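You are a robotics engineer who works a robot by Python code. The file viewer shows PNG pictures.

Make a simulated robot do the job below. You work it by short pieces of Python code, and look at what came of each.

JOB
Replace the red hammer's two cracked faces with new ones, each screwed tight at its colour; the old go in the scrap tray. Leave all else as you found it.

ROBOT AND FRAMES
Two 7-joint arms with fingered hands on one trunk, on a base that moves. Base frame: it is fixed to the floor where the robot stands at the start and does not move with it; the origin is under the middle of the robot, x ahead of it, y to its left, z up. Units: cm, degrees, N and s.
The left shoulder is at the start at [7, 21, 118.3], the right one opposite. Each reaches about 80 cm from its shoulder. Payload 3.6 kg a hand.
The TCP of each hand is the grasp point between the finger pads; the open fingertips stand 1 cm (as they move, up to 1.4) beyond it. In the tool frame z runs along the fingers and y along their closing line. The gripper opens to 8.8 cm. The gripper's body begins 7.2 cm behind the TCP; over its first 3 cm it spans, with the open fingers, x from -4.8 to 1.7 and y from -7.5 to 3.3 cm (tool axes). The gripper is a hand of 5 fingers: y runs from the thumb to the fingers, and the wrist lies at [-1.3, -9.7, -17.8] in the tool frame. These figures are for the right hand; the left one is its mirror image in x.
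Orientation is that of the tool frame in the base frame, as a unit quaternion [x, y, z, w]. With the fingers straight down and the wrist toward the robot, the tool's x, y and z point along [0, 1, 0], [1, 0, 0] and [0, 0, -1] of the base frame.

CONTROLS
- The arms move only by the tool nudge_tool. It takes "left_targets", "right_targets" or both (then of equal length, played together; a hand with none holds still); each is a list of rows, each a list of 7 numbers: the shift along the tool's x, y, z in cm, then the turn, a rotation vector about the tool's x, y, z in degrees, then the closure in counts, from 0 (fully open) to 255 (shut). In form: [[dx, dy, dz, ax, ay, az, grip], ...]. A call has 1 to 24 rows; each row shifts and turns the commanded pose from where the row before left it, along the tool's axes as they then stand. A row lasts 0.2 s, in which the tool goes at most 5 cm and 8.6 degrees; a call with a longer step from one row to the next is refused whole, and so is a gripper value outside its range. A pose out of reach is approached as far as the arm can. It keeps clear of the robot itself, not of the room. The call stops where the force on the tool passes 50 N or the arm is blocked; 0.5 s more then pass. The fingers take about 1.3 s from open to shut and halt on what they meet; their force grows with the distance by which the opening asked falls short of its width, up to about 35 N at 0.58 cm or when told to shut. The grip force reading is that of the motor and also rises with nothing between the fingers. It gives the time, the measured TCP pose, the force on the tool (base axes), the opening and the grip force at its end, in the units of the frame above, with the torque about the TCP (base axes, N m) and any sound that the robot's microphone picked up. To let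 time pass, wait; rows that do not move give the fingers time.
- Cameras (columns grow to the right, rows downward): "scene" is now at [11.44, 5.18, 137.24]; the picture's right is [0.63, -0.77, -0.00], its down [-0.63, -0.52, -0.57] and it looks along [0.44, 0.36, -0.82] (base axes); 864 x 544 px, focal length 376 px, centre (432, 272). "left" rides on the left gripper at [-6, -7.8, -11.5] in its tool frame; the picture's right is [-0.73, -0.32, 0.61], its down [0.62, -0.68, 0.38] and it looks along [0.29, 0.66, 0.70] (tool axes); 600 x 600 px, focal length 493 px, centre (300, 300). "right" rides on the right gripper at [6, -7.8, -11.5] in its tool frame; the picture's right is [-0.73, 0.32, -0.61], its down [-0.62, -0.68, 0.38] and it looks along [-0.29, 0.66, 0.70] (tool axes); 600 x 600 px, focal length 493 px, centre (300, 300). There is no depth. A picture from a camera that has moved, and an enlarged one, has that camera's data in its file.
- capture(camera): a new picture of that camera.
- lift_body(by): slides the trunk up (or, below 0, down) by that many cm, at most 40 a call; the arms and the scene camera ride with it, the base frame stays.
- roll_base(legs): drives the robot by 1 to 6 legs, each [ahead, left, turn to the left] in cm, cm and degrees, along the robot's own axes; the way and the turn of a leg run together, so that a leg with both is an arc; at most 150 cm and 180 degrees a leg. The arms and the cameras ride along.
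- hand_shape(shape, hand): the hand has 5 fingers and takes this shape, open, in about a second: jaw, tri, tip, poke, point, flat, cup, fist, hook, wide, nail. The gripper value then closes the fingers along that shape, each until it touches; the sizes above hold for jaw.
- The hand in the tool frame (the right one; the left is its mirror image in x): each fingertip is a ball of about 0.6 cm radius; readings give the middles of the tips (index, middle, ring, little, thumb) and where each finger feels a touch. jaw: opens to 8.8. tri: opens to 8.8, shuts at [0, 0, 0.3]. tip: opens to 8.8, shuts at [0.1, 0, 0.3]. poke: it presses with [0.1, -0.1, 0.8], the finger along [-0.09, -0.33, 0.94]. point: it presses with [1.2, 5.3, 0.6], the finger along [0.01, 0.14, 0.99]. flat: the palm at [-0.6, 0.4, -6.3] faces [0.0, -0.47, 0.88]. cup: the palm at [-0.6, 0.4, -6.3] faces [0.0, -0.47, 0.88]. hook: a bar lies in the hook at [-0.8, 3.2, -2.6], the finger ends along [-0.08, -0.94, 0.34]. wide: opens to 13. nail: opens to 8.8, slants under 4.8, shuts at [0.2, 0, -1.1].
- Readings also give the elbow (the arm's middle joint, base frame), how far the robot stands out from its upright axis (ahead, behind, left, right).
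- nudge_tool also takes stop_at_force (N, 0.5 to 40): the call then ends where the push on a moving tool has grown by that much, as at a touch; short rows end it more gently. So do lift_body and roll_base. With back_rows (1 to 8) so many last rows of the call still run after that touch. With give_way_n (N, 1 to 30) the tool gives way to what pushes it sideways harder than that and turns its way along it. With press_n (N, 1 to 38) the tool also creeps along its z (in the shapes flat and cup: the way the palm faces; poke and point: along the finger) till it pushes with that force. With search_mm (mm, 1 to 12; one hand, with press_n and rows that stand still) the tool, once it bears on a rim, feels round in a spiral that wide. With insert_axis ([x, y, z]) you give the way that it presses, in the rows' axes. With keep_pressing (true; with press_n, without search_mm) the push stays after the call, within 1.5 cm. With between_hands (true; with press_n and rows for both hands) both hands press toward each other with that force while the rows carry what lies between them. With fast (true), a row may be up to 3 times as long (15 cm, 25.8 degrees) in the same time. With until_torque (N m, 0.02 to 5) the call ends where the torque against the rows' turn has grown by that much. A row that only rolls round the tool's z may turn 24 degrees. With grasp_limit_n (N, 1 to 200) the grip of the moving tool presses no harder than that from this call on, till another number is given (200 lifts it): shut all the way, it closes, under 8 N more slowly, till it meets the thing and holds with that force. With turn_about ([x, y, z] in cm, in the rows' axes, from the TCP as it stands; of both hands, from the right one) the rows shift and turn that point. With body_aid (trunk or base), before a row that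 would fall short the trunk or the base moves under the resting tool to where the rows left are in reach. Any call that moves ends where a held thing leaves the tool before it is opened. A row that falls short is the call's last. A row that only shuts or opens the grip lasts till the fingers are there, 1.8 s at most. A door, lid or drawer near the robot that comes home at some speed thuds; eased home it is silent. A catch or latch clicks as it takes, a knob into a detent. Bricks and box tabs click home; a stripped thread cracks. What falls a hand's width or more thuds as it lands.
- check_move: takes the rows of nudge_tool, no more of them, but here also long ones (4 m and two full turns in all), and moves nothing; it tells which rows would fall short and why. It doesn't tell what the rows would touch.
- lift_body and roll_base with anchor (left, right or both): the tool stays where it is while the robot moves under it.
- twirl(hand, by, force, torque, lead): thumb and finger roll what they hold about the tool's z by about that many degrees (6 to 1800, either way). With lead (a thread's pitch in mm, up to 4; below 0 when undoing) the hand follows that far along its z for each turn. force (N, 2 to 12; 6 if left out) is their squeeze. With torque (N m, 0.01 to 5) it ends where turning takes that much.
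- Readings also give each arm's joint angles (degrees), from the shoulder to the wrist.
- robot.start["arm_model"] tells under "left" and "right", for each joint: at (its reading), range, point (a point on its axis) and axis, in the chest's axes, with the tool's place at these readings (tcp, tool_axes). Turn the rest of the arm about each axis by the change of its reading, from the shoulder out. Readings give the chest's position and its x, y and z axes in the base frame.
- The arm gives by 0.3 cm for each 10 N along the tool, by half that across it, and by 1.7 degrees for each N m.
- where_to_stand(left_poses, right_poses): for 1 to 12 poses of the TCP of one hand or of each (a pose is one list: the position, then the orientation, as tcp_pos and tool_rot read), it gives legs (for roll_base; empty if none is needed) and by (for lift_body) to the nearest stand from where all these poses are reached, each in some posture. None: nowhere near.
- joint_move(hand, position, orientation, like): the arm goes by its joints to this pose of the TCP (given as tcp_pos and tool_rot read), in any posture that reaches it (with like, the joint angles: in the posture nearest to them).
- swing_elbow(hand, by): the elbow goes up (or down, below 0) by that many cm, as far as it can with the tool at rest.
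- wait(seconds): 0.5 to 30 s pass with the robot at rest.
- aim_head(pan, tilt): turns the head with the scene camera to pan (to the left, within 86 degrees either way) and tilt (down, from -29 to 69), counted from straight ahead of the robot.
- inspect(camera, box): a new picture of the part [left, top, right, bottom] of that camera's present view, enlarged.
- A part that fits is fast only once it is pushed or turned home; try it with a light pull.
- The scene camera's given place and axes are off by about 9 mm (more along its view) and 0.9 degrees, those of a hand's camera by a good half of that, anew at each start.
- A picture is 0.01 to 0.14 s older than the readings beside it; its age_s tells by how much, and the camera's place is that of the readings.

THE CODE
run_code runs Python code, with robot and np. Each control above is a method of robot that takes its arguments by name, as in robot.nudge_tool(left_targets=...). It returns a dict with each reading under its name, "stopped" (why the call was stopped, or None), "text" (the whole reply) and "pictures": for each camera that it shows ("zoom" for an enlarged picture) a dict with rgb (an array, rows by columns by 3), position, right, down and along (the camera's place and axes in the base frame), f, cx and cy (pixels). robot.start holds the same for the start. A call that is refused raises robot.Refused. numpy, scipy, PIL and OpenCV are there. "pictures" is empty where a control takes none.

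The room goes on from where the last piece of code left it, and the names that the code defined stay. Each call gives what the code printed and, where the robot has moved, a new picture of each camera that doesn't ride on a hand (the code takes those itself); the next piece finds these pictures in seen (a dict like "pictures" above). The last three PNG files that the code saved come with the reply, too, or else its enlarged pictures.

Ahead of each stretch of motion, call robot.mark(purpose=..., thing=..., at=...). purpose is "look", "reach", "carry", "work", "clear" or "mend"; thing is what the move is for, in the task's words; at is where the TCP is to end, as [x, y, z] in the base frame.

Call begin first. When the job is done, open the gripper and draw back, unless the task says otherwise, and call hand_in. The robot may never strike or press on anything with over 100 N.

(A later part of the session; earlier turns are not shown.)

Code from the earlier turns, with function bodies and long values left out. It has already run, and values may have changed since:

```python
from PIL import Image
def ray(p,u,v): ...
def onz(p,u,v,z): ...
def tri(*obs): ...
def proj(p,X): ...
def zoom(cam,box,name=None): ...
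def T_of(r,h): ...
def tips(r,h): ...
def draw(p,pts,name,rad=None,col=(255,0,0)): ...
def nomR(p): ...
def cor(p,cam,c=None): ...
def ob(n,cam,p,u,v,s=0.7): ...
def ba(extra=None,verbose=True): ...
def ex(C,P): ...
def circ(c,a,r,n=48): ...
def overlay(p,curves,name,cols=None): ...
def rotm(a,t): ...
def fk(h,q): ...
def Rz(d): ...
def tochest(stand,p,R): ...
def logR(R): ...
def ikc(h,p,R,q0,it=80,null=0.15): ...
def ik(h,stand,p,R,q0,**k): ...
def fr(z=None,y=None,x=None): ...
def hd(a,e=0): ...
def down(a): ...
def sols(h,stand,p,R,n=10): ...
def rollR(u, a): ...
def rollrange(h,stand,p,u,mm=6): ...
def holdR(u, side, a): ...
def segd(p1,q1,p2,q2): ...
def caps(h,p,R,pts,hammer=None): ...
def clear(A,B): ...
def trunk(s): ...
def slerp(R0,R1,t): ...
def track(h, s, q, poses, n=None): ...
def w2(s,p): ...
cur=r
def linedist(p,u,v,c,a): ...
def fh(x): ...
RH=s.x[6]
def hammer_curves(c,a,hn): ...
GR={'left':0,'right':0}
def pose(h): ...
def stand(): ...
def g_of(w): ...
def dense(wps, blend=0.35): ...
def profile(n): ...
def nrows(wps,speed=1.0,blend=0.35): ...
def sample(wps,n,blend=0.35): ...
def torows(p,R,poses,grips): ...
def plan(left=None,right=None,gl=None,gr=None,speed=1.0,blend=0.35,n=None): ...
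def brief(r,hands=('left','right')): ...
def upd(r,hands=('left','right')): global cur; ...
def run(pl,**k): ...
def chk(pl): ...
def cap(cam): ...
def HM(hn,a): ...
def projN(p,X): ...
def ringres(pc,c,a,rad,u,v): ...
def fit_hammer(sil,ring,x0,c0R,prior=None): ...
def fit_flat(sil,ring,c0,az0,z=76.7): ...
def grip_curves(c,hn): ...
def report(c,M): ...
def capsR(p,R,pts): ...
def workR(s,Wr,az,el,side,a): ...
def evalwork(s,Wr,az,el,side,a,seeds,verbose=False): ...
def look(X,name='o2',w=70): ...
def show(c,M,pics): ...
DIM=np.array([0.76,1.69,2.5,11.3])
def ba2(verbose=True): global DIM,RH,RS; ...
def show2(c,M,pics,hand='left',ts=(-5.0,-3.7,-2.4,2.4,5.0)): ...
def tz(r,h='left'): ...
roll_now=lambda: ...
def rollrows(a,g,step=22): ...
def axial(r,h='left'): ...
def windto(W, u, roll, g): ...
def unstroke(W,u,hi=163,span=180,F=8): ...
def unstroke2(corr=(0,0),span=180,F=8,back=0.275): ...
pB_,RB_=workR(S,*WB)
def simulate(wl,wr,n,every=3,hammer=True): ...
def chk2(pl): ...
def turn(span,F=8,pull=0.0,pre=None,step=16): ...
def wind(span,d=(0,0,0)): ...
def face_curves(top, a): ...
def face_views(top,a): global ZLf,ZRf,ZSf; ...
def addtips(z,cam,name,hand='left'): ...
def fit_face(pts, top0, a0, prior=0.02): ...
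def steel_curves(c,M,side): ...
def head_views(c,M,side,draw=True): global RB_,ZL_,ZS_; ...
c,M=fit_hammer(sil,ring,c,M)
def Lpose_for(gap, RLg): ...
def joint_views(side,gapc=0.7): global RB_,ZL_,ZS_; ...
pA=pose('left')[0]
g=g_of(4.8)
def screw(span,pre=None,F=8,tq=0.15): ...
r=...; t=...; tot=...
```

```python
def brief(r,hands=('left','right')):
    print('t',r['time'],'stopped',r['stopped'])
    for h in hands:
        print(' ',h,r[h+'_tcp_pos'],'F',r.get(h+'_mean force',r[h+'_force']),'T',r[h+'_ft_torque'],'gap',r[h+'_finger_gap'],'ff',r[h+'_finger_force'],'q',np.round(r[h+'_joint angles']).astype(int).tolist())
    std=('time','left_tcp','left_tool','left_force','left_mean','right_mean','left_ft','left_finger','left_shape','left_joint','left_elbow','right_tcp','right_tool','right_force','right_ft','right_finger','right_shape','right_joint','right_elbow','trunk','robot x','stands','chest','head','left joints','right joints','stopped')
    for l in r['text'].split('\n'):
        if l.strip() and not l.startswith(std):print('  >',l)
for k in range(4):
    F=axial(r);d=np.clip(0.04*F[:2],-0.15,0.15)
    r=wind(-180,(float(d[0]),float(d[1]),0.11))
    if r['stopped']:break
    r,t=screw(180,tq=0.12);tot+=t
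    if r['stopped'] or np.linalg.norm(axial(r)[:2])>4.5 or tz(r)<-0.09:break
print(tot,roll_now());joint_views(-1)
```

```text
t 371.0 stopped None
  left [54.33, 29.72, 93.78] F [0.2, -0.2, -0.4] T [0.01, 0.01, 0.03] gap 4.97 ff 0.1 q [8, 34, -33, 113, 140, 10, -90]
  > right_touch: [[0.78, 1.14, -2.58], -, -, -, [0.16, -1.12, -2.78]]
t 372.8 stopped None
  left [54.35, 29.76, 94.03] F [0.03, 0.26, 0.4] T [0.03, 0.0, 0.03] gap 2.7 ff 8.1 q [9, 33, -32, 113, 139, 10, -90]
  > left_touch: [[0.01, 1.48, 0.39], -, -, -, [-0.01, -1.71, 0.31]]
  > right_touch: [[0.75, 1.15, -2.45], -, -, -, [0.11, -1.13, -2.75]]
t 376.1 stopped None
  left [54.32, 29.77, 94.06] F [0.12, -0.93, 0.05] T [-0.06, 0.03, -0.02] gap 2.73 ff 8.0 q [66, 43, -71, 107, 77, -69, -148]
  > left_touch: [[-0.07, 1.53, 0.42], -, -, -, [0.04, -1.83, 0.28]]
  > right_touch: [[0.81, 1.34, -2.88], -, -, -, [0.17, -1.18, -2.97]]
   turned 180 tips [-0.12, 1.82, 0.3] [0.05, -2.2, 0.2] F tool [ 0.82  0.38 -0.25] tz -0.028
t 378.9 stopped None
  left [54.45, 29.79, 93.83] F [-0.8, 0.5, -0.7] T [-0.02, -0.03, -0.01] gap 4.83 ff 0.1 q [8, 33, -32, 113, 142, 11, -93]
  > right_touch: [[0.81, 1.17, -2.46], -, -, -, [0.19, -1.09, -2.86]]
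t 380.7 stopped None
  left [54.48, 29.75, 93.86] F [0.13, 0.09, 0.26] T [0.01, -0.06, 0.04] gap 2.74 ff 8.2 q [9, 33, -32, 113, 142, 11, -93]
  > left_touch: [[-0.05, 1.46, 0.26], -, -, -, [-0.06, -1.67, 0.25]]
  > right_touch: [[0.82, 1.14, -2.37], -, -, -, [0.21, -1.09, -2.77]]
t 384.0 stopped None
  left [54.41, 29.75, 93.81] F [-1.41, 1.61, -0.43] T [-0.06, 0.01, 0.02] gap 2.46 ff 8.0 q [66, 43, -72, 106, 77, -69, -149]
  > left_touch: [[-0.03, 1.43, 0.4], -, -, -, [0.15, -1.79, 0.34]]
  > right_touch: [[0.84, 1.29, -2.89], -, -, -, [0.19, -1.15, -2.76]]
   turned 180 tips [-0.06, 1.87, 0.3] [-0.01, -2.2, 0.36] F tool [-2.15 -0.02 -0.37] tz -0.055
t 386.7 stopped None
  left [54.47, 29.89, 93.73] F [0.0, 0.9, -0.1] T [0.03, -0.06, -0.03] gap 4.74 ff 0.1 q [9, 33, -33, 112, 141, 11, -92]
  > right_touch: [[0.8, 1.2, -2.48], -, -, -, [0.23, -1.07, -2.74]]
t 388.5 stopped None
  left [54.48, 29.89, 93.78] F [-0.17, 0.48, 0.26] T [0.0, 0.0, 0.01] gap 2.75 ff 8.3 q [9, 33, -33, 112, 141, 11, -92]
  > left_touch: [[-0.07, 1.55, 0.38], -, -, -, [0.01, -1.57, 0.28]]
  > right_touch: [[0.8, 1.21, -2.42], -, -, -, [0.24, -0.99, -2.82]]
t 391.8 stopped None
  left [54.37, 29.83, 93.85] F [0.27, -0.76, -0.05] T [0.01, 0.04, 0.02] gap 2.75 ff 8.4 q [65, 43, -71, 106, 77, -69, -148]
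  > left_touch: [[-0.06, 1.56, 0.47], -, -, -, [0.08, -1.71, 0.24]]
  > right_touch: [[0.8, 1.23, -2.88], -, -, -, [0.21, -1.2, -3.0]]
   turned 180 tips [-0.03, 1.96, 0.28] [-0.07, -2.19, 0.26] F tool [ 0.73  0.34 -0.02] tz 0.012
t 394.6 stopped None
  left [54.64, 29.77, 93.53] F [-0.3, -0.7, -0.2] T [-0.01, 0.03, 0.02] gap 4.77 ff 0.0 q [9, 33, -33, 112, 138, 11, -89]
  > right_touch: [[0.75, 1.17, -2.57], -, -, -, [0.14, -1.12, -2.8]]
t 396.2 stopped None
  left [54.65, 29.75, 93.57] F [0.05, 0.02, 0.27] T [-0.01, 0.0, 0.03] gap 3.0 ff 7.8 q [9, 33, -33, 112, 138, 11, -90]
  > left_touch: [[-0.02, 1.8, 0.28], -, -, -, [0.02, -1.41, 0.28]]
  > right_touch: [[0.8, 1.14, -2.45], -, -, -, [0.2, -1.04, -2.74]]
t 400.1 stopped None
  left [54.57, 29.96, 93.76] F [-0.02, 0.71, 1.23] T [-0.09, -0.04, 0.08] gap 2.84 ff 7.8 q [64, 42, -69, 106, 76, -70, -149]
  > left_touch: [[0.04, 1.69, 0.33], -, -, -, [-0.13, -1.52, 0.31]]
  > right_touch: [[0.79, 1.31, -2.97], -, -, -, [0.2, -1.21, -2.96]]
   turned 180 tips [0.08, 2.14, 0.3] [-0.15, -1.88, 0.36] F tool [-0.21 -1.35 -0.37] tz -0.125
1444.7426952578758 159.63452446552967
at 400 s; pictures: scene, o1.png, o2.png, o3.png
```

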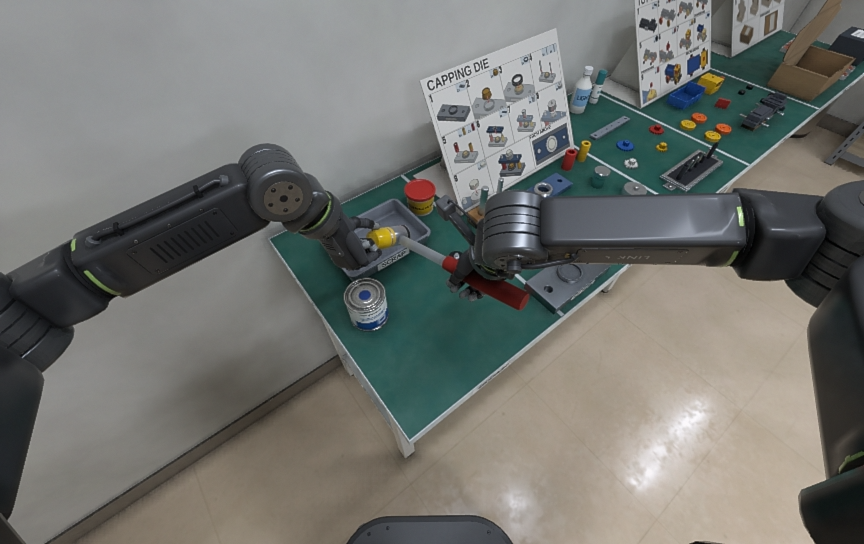

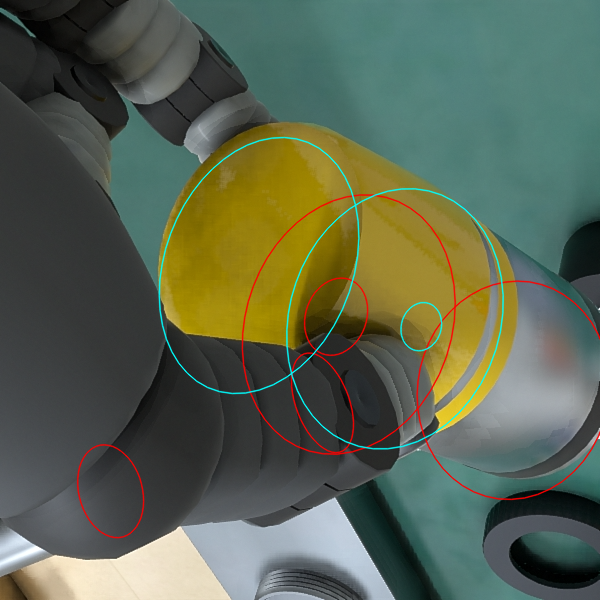

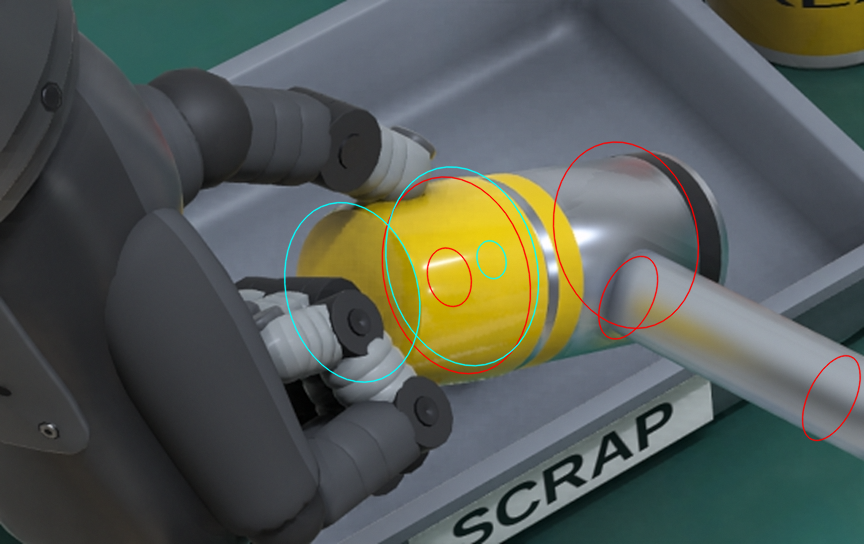

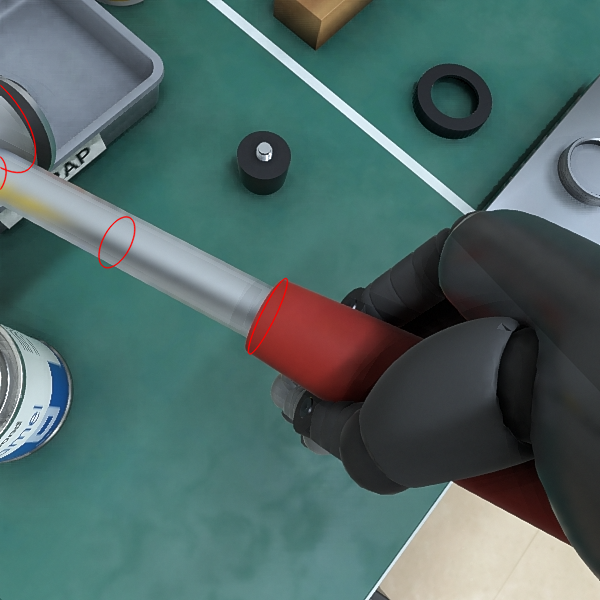

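```python
r=run({'left_targets':[[0,0,0,0,0,0,255]]*2},grasp_limit_n=30);print(tz(r),axial(r),r['left_fingertips'][0],r['left_fingertips'][4],roll_now())
r=run({'left_targets':[[0,0,0,0,0,2.5,255]]*10},until_torque=0.2);print(tz(r),axial(r),r['left_fingertips'][0],r['left_fingertips'][4],roll_now(),r['right_ft_torque'],r['right_force'])
joint_views(-1)
```

```text
t 400.9 stopped None
  left [54.56, 29.98, 93.76] F [-0.08, 1.16, 1.38] T [-0.12, 0.01, 0.06] gap 2.46 ff 29.4 q [64, 42, -69, 106, 76, -70, -149]
  > left_touch: [[-0.02, 1.75, 0.35], -, -, -, [-0.03, -1.52, 0.23]]
  > right_touch: [[0.8, 1.21, -2.42], -, -, -, [0.25, -1.16, -3.05]]
-0.122 [-0.55 -1.68 -0.34] [-0.02, 1.97, 0.28] [-0.15, -1.69, 0.1] 159.54537250955158
t 403.6 stopped stopped in row 8 (left hand): the torque grew by the amount asked; the commanded pose is now the measured one
  left [54.41, 29.94, 93.88] F [-0.4, 2.9, 2.2] T [-0.23, -0.15, 0.14] gap 2.45 ff 29.9 q [74, 43, -82, 110, 70, -68, -151]
  > left_touch: [[-0.03, 1.92, 0.22], -, -, -, [-0.07, -1.51, 0.21]]
  > right_touch: [[0.83, 1.3, -2.9], -, -, -, [0.19, -1.18, -2.96]]
-0.304 [-2.65 -2.5  -0.4 ] [-0.01, 2.12, 0.27] [-0.15, -1.69, 0.1] 175.5656536311347 [-0.09, -0.05, 0.06] [0.7, -3.3, -6.1]
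at 404 s; pictures: scene, o1.png, o2.png, o3.png
```

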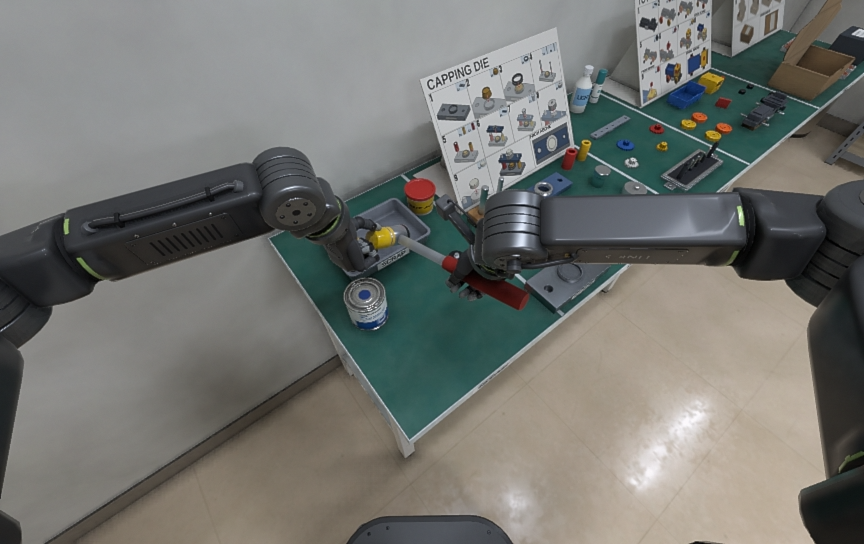

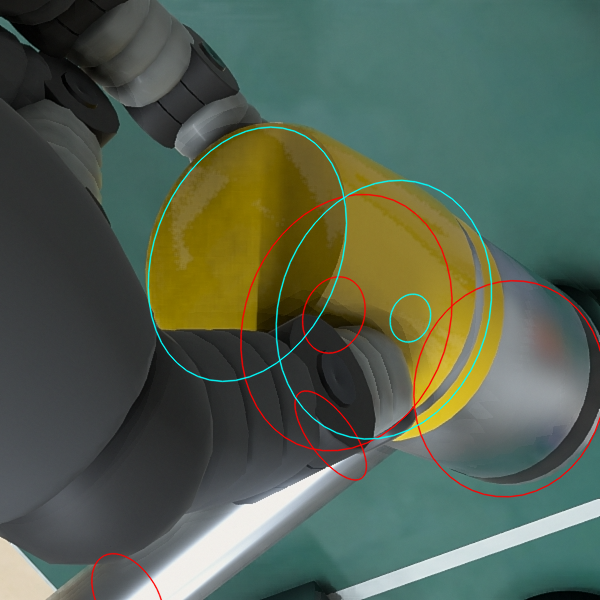

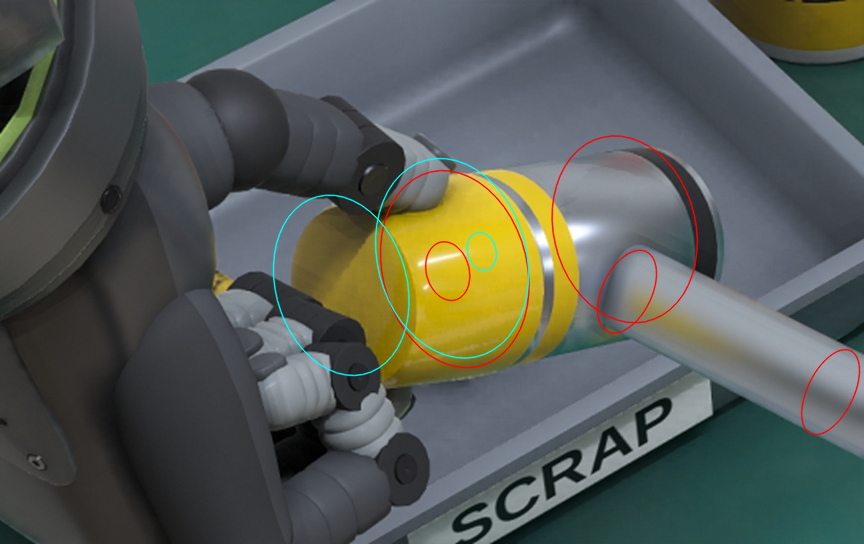

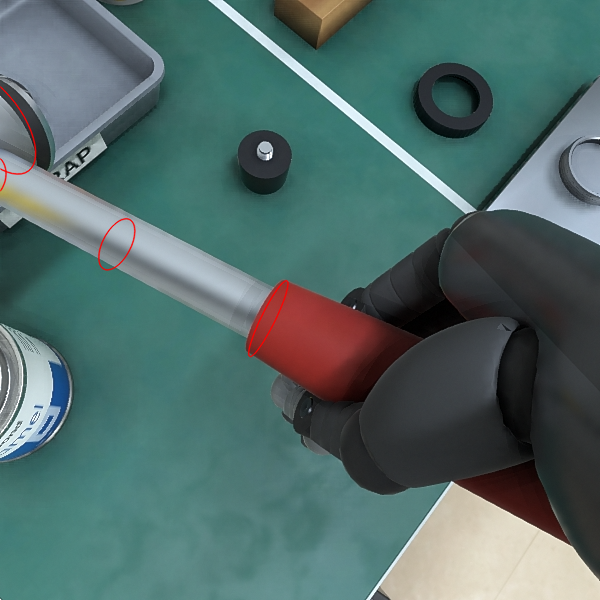

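```python
r=run({'left_targets':[[0,0,0,0,0,2.5,255]]*10},until_torque=0.18);print(tz(r),axial(r),r['left_fingertips'][0],r['left_fingertips'][4],roll_now(),r['right_ft_torque'],r['right_force'])
joint_views(-1)
```

```text
t 406.5 stopped None
  left [54.34, 29.95, 93.88] F [-2.8, 5.9, 2.4] T [-0.21, -0.04, 0.17] gap 2.47 ff 30.1 q [86, 40, -100, 115, 55, -67, -152]
  > left_touch: [[-0.06, 1.78, 0.35], -, -, -, [0.19, -1.06, 0.2]]
  > right_touch: [[0.79, 1.34, -2.91], -, -, -, [0.2, -1.22, -3.01]]
-0.265 [-6.8   0.46 -1.42] [-0.08, 2.14, 0.24] [-0.11, -1.44, 0.2] -159.51807997909216 [-0.07, -0.11, 0.05] [2.8, -6.1, -6.7]
at 406 s; pictures: scene, o1.png, o2.png, o3.png
```

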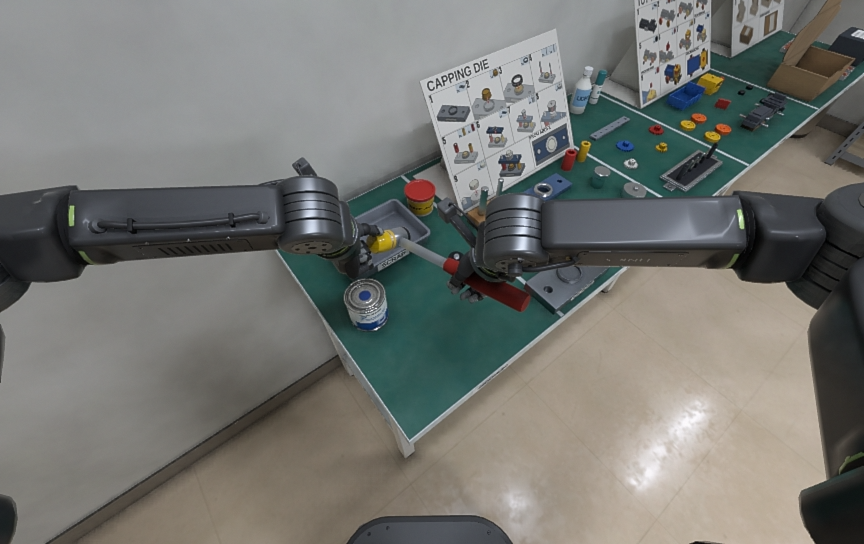

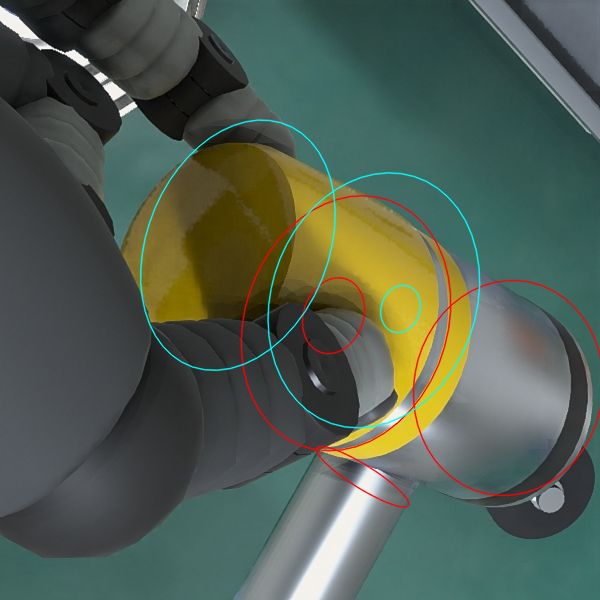

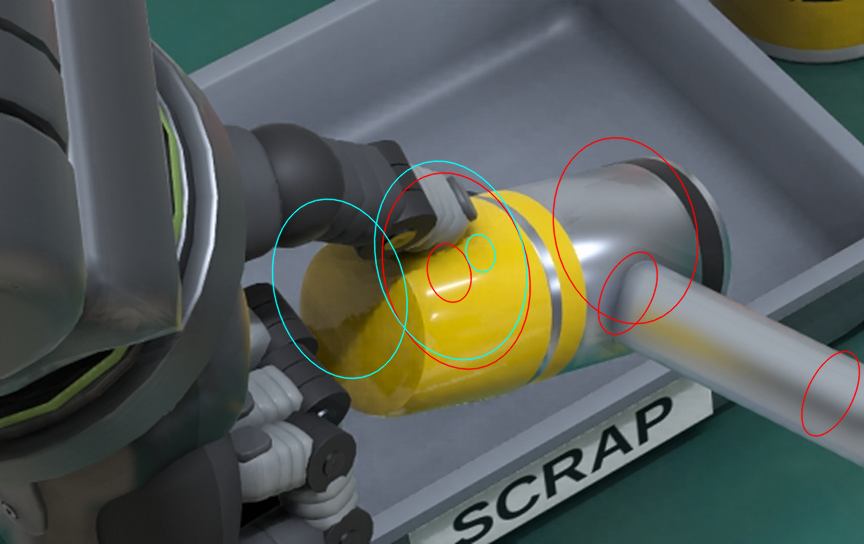

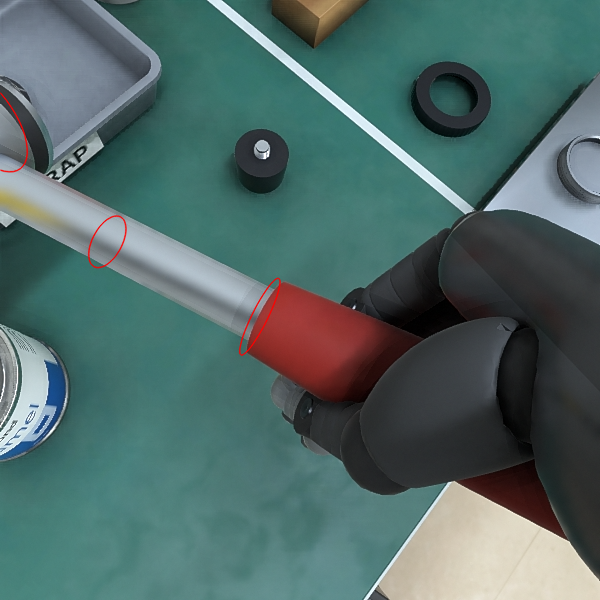

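```python
g=g_of(4.9)
r=run({'left_targets':[[0,0,0,0,0,0,g]]+rollrows(-120,g)});print(roll_now())
joint_views(-1)
```

```text
t 409.8 stopped None
  left [54.5, 29.84, 93.77] F [-0.3, -0.2, 0.0] T [-0.01, 0.03, 0.0] gap 4.88 ff 0.0 q [55, 50, -70, 96, 135, -38, -141]
  > right_touch: [[0.8, 1.3, -2.95], -, -, -, [0.23, -1.07, -2.93]]
81.12035543732219
at 410 s; pictures: scene, o1.png, o2.png, o3.png
```

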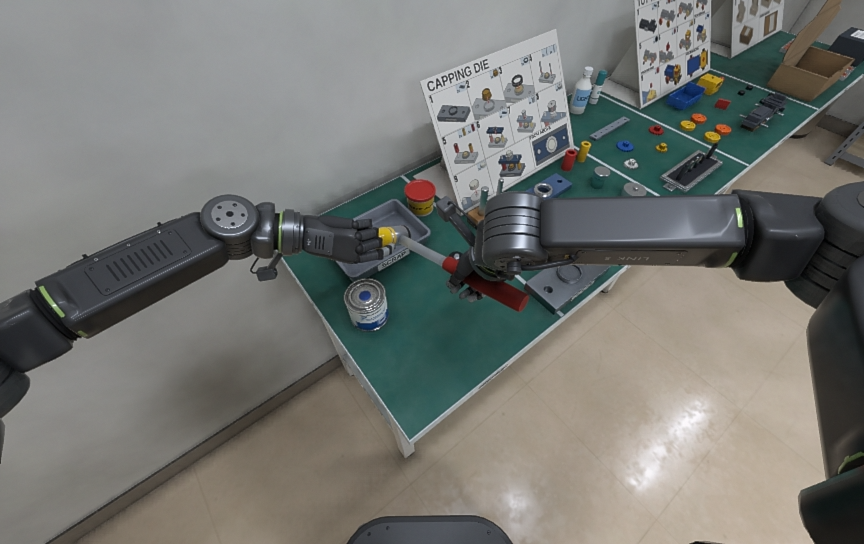

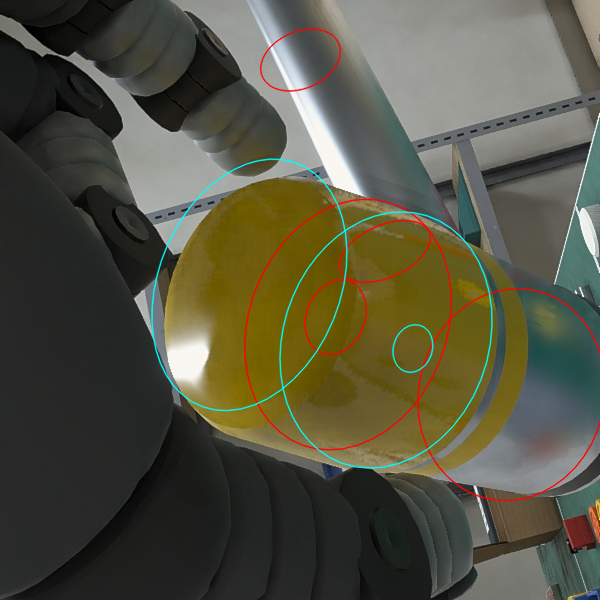

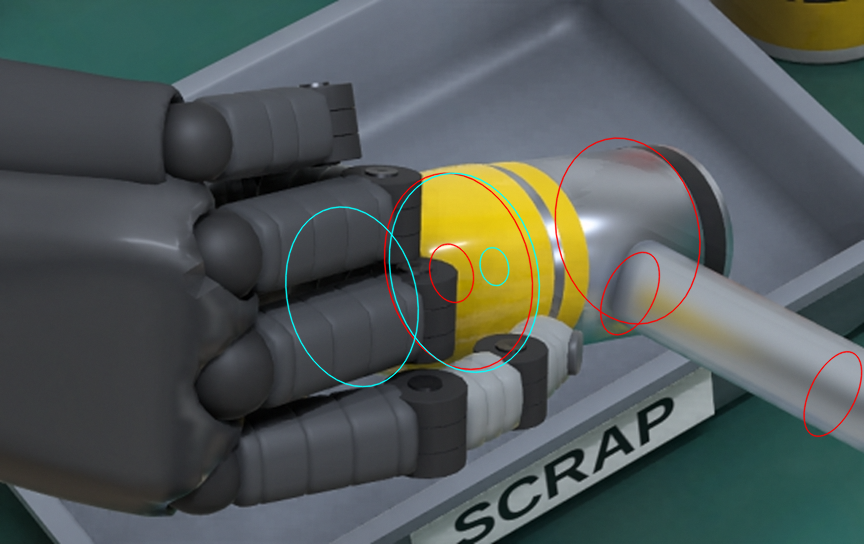

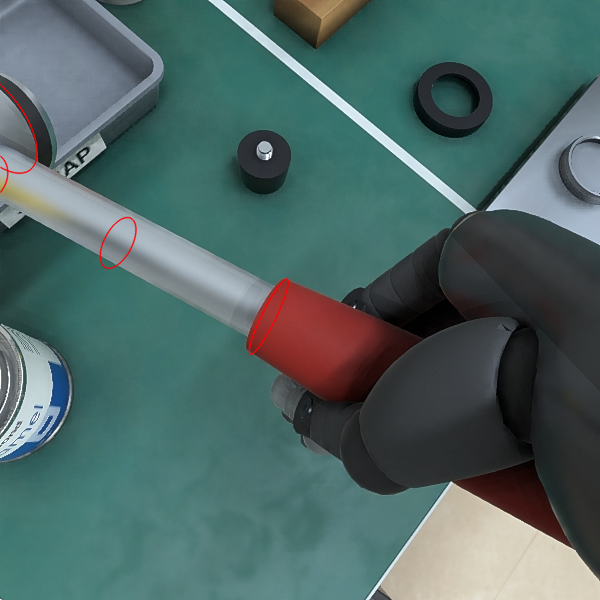

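```python
sil=[(ZL_,'left','s',252,5),(ZL_,'left','s',335,10),(ZL_,'left','s',335,182),(ZL_,'left','s',452,215),(ZL_,'left','h',520,262),(ZL_,'left','h',590,292),(ZL_,'left','h',480,488),
 (ZS_,'scene','h',520,162),(ZS_,'scene','h',620,150),(ZS_,'scene','h',595,340),(ZS_,'scene','s',690,260),(ZS_,'scene','s',860,347),(ZS_,'scene','s',650,335),(ZS_,'scene','s',860,450),
 (RB_,'right','s',60,172),(RB_,'right','s',275,285),(RB_,'right','s',5,208),(RB_,'right','s',248,336)]
ring=[(ZL_,'left','h',-2.4,1.72,497,320),(ZL_,'left','h',-2.4,1.72,460,430),(ZL_,'left','h',-5.05,1.53,300,178),(ZL_,'left','h',-5.05,1.53,165,330),(ZL_,'left','h',-5.05,1.53,357,270),(ZS_,'scene','h',-2.4,1.72,552,260),(ZS_,'scene','h',2.25,RH,732,225),(RB_,'right','h',2.25,RH,55,150),(RB_,'right','s',DIM[3],1.1,265,312)]
c,M=fit_hammer(sil,ring,c,M);report(c,M)
u=M[:,1];hole=c-2.4*u;Rref=rollR(u,0);Wg=c-3.9*u;pl_,Rl=pose('left');print(Rl.T@(Wg-pl_),Rl.T@u)
RLg=Rref@Rz(120)
print(robot.check_move(**plan(left=[(Wg-2*u,RLg)]))['text'])
```

```text
res [-0.05 -0.07 -0.06  0.05  0.04  0.08  0.06  0.    0.   -0.09  0.05  0.07
 -0.1  -0.07 -0.03 -0.    0.22  0.03  0.06  0.04  0.01 -0.02 -0.03  0.03
  0.08 -0.1  -0.08]
head [58.16 31.12 91.61] in tool [12.86  2.    3.65] | handle [ 0.39 -0.91  0.14] in tool [-0.87 -0.15 -0.47] | axis [ 0.82  0.27 -0.51] in tool [-0.18  0.98  0.02]
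[ 0.1  -0.02  0.55] [-0.03  0.06  1.  ]
every row is in reach
left fingertips at the last pose, as now bent (base frame): [[53.7, 26.8, 93.0], [50.5, 28.5, 97.2], [50.8, 28.1, 98.7], [50.8, 27.8, 99.7], [53.4, 32.5, 95.8]]
at 410 s; pictures: scene
```

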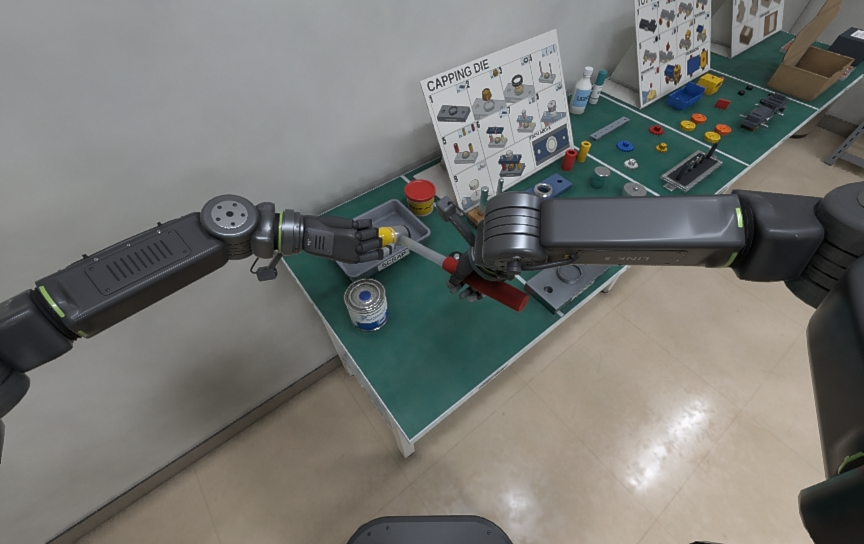

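```python
RLg=Rref@Rz(130);Wg=c-3.65*u
r=run(plan(left=[(Wg-2.3*u,RLg)]))
r=upd(robot.hand_shape(shape='tri',hand='left'),['left']);GR['left']=0;print(r['left_fingertips'])
r=run(plan(left=[(Wg,RLg)],n=5,gl=g_of(4.6)));print(r['left_fingertips'],pose('left')[1].T@(Wg-pose('left')[0]))
LT=np.array([0,0,1.25]);LA=np.array([0,0,1.]);joint_views(-1)
```

```text
t 412.1 stopped None
  left [53.39, 29.48, 94.6] F [-0.3, 0.2, 0.0] T [-0.04, -0.03, 0.0] gap 4.88 ff 0.1 q [73, 48, -81, 100, 108, -56, -150]
  > right_touch: [[0.78, 1.29, -2.93], -, -, -, [0.21, -1.16, -2.87]]
t 413.0 stopped None
  left [53.39, 29.49, 94.59] F [-0.1, -0.6, -0.1] T [0.0, 0.0, 0.0] gap 8.54 ff 0.1 q [73, 48, -81, 100, 108, -56, -150]
  > right_touch: [[0.92, 1.27, -2.94], -, -, -, [0.18, -1.11, -2.93]]
[[-0.76, 4.7, 0.3], [0.81, 4.57, 0.41], [2.04, -0.47, -4.65], [3.04, -0.7, -5.17], [0.01, -4.99, 0.16]]
t 414.6 stopped None
  left [55.17, 30.07, 93.51] F [0.5, 0.5, -0.6] T [-0.04, 0.03, -0.01] gap 3.87 ff 0.0 q [72, 45, -81, 95, 108, -56, -151]
  > right_touch: [[0.76, 1.29, -2.89], -, -, -, [0.22, -1.1, -2.85]]
[[-0.74, 2.48, 0.3], [0.66, 2.57, 0.39], [2.02, -0.6, -4.72], [3.13, -0.63, -5.22], [0.04, -2.44, 0.24]] [-0.06 -0.03  0.05]
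at 415 s; pictures: scene, o1.png, o2.png, o3.png
```

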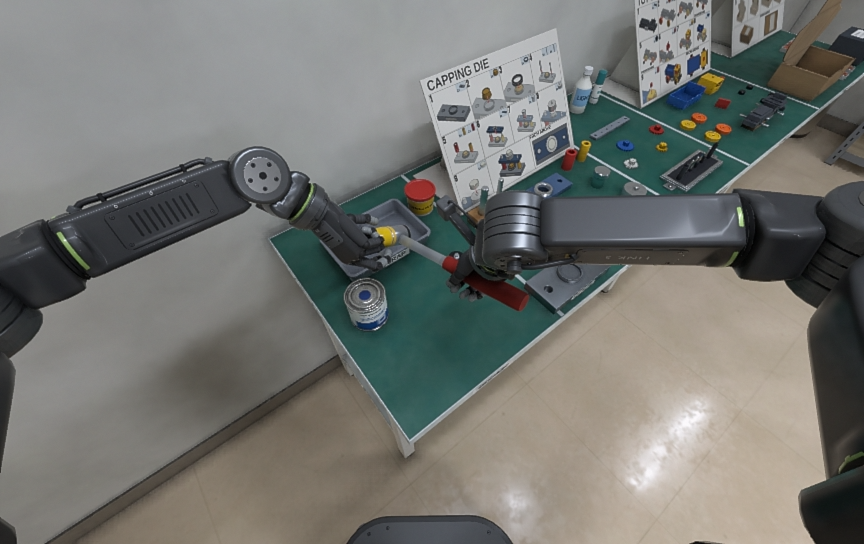

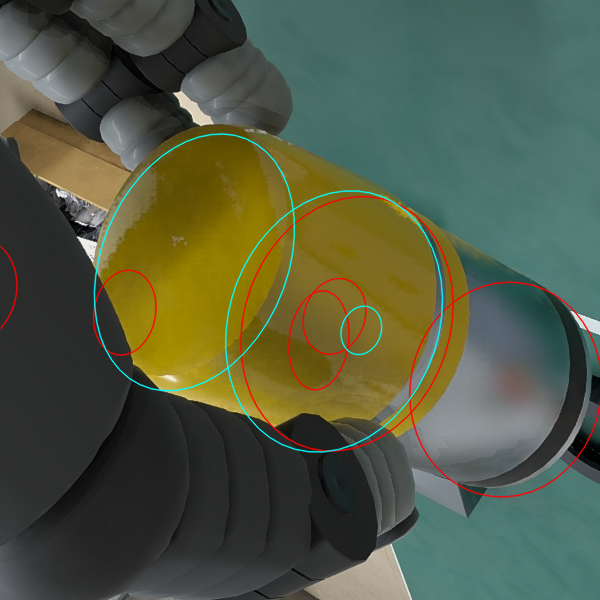

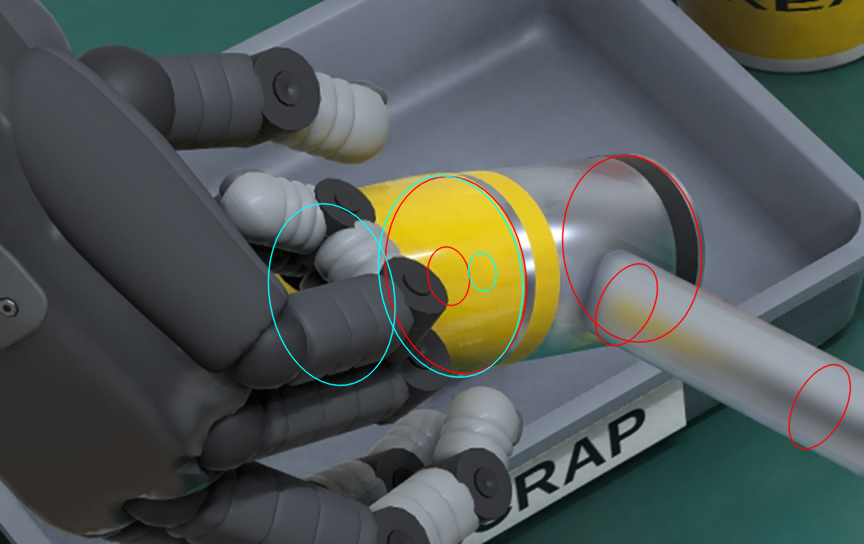

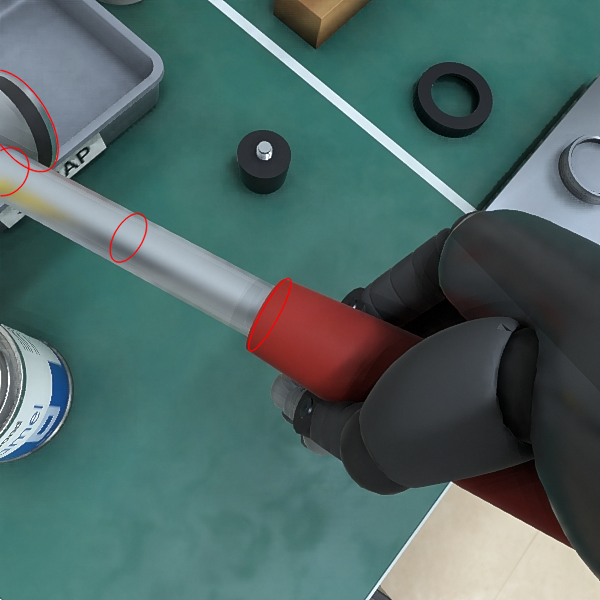

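```python
print(GR, roll_now(), c, u)
print(cur['left_tcp_pos'] if 'left_tcp_pos' in cur else list(cur.keys()))
```

```text
{'left': 122, 'right': 255} 129.75293360418996 [58.16 31.12 91.61] [ 0.82  0.27 -0.51]
[55.17, 30.07, 93.51]
at 415 s; pictures: none, as the robot has not moved
```

```python
print(cur['text'])
b=cap('left');Image.fromarray(b['rgb']).save('o1.png')
look(c,'o2',90);
b=cap('right');Image.fromarray(b['rgb']).save('o3.png')
```

```text
time: 414.6
left_tcp_pos: [55.17, 30.07, 93.51]
left_tool_rot: [0.852, -0.162, 0.435, -0.241]
left_force: [0.5, 0.5, -0.6]
left_ft_torque: [-0.04, 0.03, -0.01]
left_finger_gap: 3.87
left_finger_force: 0.0
left_shape: tri
left_fingertips: [[-0.74, 2.48, 0.3], [0.66, 2.57, 0.39], [2.02, -0.6, -4.72], [3.13, -0.63, -5.22], [0.04, -2.44, 0.24]]
left_joint angles: [71.9, 44.7, -80.8, 95.4, 107.5, -56.0, -150.6]
left_elbow: [14.56, 22.43, 110.93]
right_tcp_pos: [62.26, 18.26, 90.79]
right_tool_rot: [0.525, 0.798, -0.085, -0.285]
right_force: [0.3, 0.0, -3.2]
right_ft_torque: [-0.16, 0.01, 0.01]
right_finger_gap: 0.05
right_finger_force: 35.4
right_shape: jaw
right_fingertips: [[0.54, 0.33, 0.3], [-0.78, -0.56, -0.24], [-2.24, 0.05, -0.28], [-3.47, -0.11, -1.16], [0.13, 0.03, -0.04]]
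right_touch: [[0.76, 1.29, -2.89], -, -, -, [0.22, -1.1, -2.85]]
right_joint angles: [83.9, 38.7, -99.3, 117.7, -121.9, 69.9, -46.4]
right_elbow: [85.9, -9.44, 114.71]
left joints allow a turn about the tool's z of: [170.0, -210.0]
trunk travel left (down, up): [-71.5, 22.5]
robot x, y, heading: [37.82, -22.16, 63.8]
stands out: [57.5, 26.7, 47.6, 44.5]
chest position: [37.92, -21.57, 117.73]
chest axes: [[0.4393, 0.8983, -0.0036], [-0.8983, 0.4393, -0.0002], [0.0014, 0.0033, 1.0]]
head pan, tilt: [-0.1, 52.9]
at 415 s; pictures: o1.png, o2.png, o3.png
```

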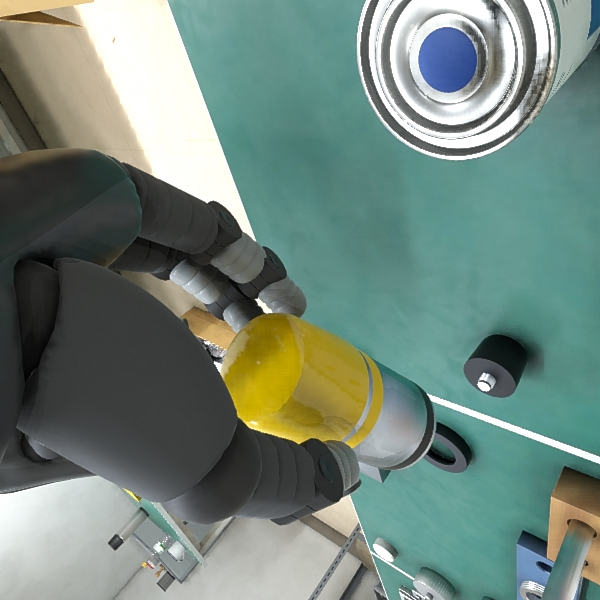

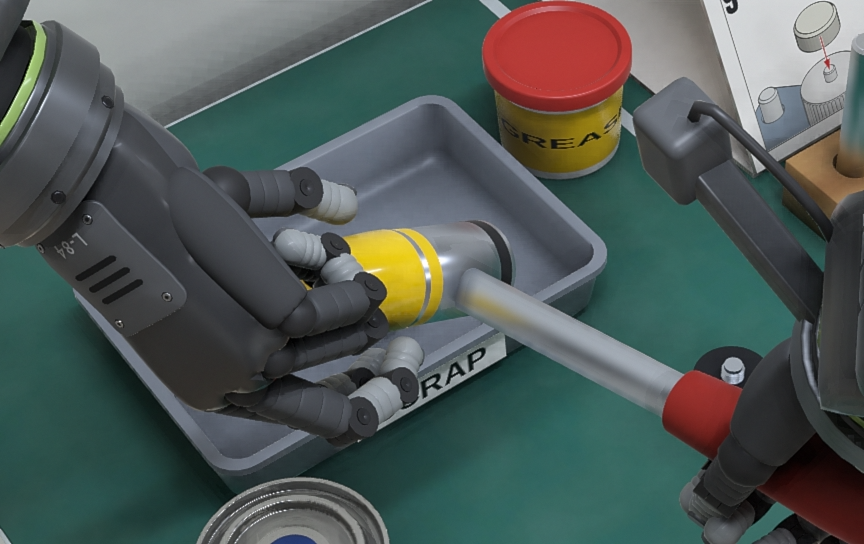

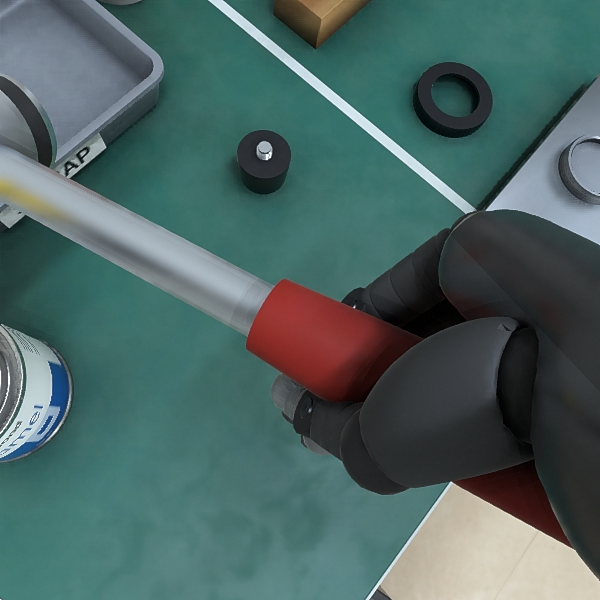

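```python
robot.mark(purpose='work',thing='new yellow face',at=[55.2,30.1,93.5])
r=run({'left_targets':[[0,0.08,0,0,0,0,g_of(4.3)],[0,0,0,0,0,0,255],[0,0,0,0,0,0,255],[0,0,0,0,0,0,255]]},grasp_limit_n=30)
print(r['left_fingertips'],r.get('left_touch'),axial(r),tz(r),roll_now())
if r['left_finger_gap']>2.6 and not r['stopped']:
    r=run({'left_targets':[[0,0,0,0,0,2.5,255]]*14+[[0,0,0,0,0,0,255]]*2},until_torque=0.3)
    print(r['left_fingertips'],r.get('left_touch'),axial(r),tz(r),roll_now())
b=cap('left');Image.fromarray(b['rgb']).save('o1.png')
look(c,'o2',70);
```

```text
t 416.7 stopped None
  left [55.15, 29.97, 93.53] F [-0.55, 0.61, 0.07] T [-0.1, -0.07, -0.05] gap 1.98 ff 29.9 q [72, 45, -81, 96, 108, -56, -151]
  > left_touch: [[-0.69, 1.61, 0.42], [0.64, 1.54, 0.61], -, -, [-0.11, -1.55, 0.34]]
  > right_touch: [[0.75, 1.25, -2.87], -, -, -, [0.29, -1.14, -2.91]]
[[-0.87, 1.9, 0.42], [0.86, 1.81, 0.31], [2.14, -0.63, -5.17], [3.0, -0.6, -5.74], [-0.07, -1.89, 0.21]] [[-0.69, 1.61, 0.42], [0.64, 1.54, 0.61], None, None, [-0.11, -1.55, 0.34]] [-0.56 -0.51 -0.32] -0.076 129.75293360418996
at 417 s; pictures: scene, o1.png, o2.png
```

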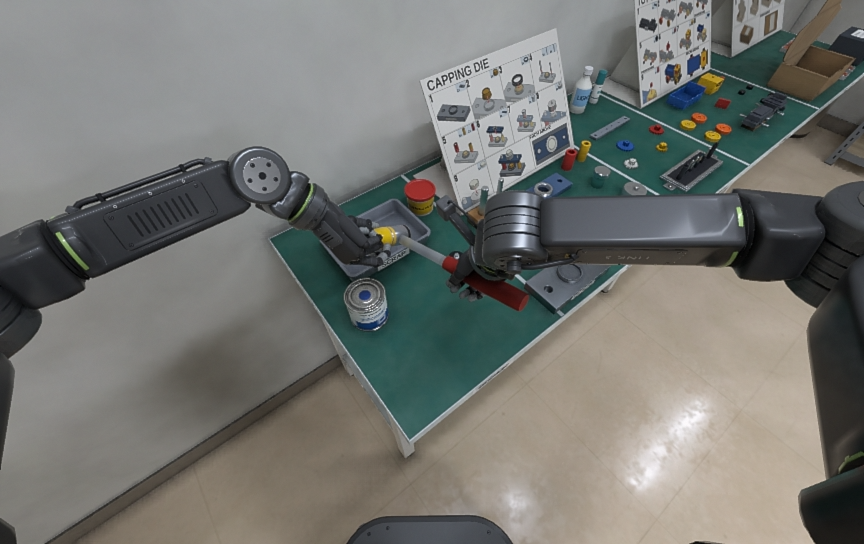

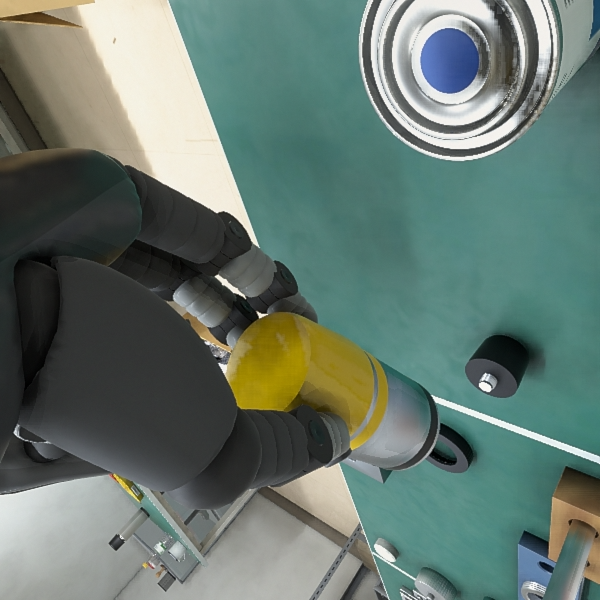

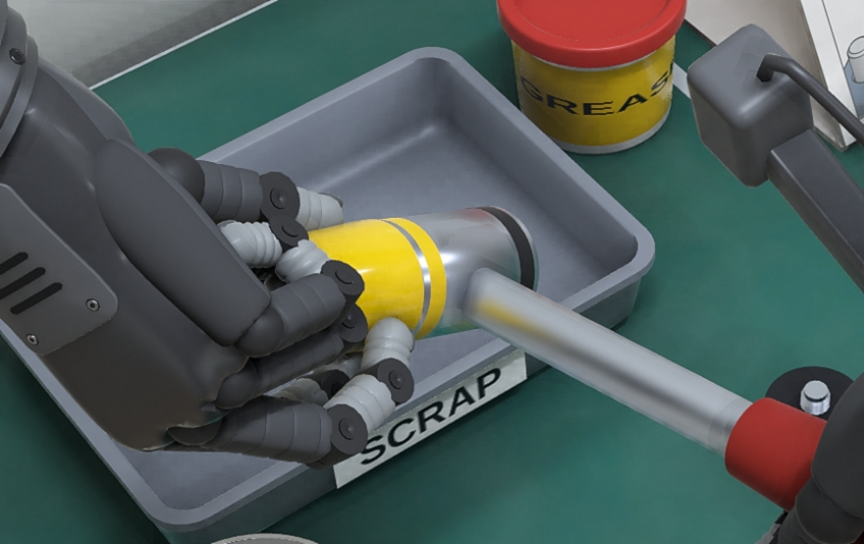

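```python
r=run({'left_targets':[[0,0,0,0,0,2.5,255]]*14+[[0,0,0,0,0,0,255]]*2},until_torque=0.35)
print(r['left_fingertips'],r.get('left_touch'),axial(r),tz(r),roll_now())
b=cap('left');Image.fromarray(b['rgb']).save('o1.png')
look(c,'o2',70);
```

```text
t 419.3 stopped stopped in row 6 (left hand): the torque grew by the amount asked; the commanded pose is now the measured one
  left [55.28, 30.19, 93.59] F [1.6, -1.0, 3.2] T [-0.34, -0.14, 0.16] gap 2.0 ff 29.8 q [75, 44, -84, 97, 101, -58, -153]
  > left_touch: [[-0.67, 1.58, 0.39], [0.49, 1.45, 0.72], -, -, [-0.4, -1.63, 0.32]]
  > right_touch: [[0.82, 1.23, -3.02], -, -, -, [0.22, -1.23, -3.02]]
[[-0.87, 1.9, 0.42], [0.75, 1.73, 0.15], [2.18, -0.39, -5.54], [3.11, -0.4, -5.89], [-0.38, -1.87, 0.22]] [[-0.67, 1.58, 0.39], [0.49, 1.45, 0.72], None, None, [-0.4, -1.63, 0.32]] [ 3.24 -1.72 -0.57] -0.397 141.25101233558175
at 419 s; pictures: scene, o1.png, o2.png
```

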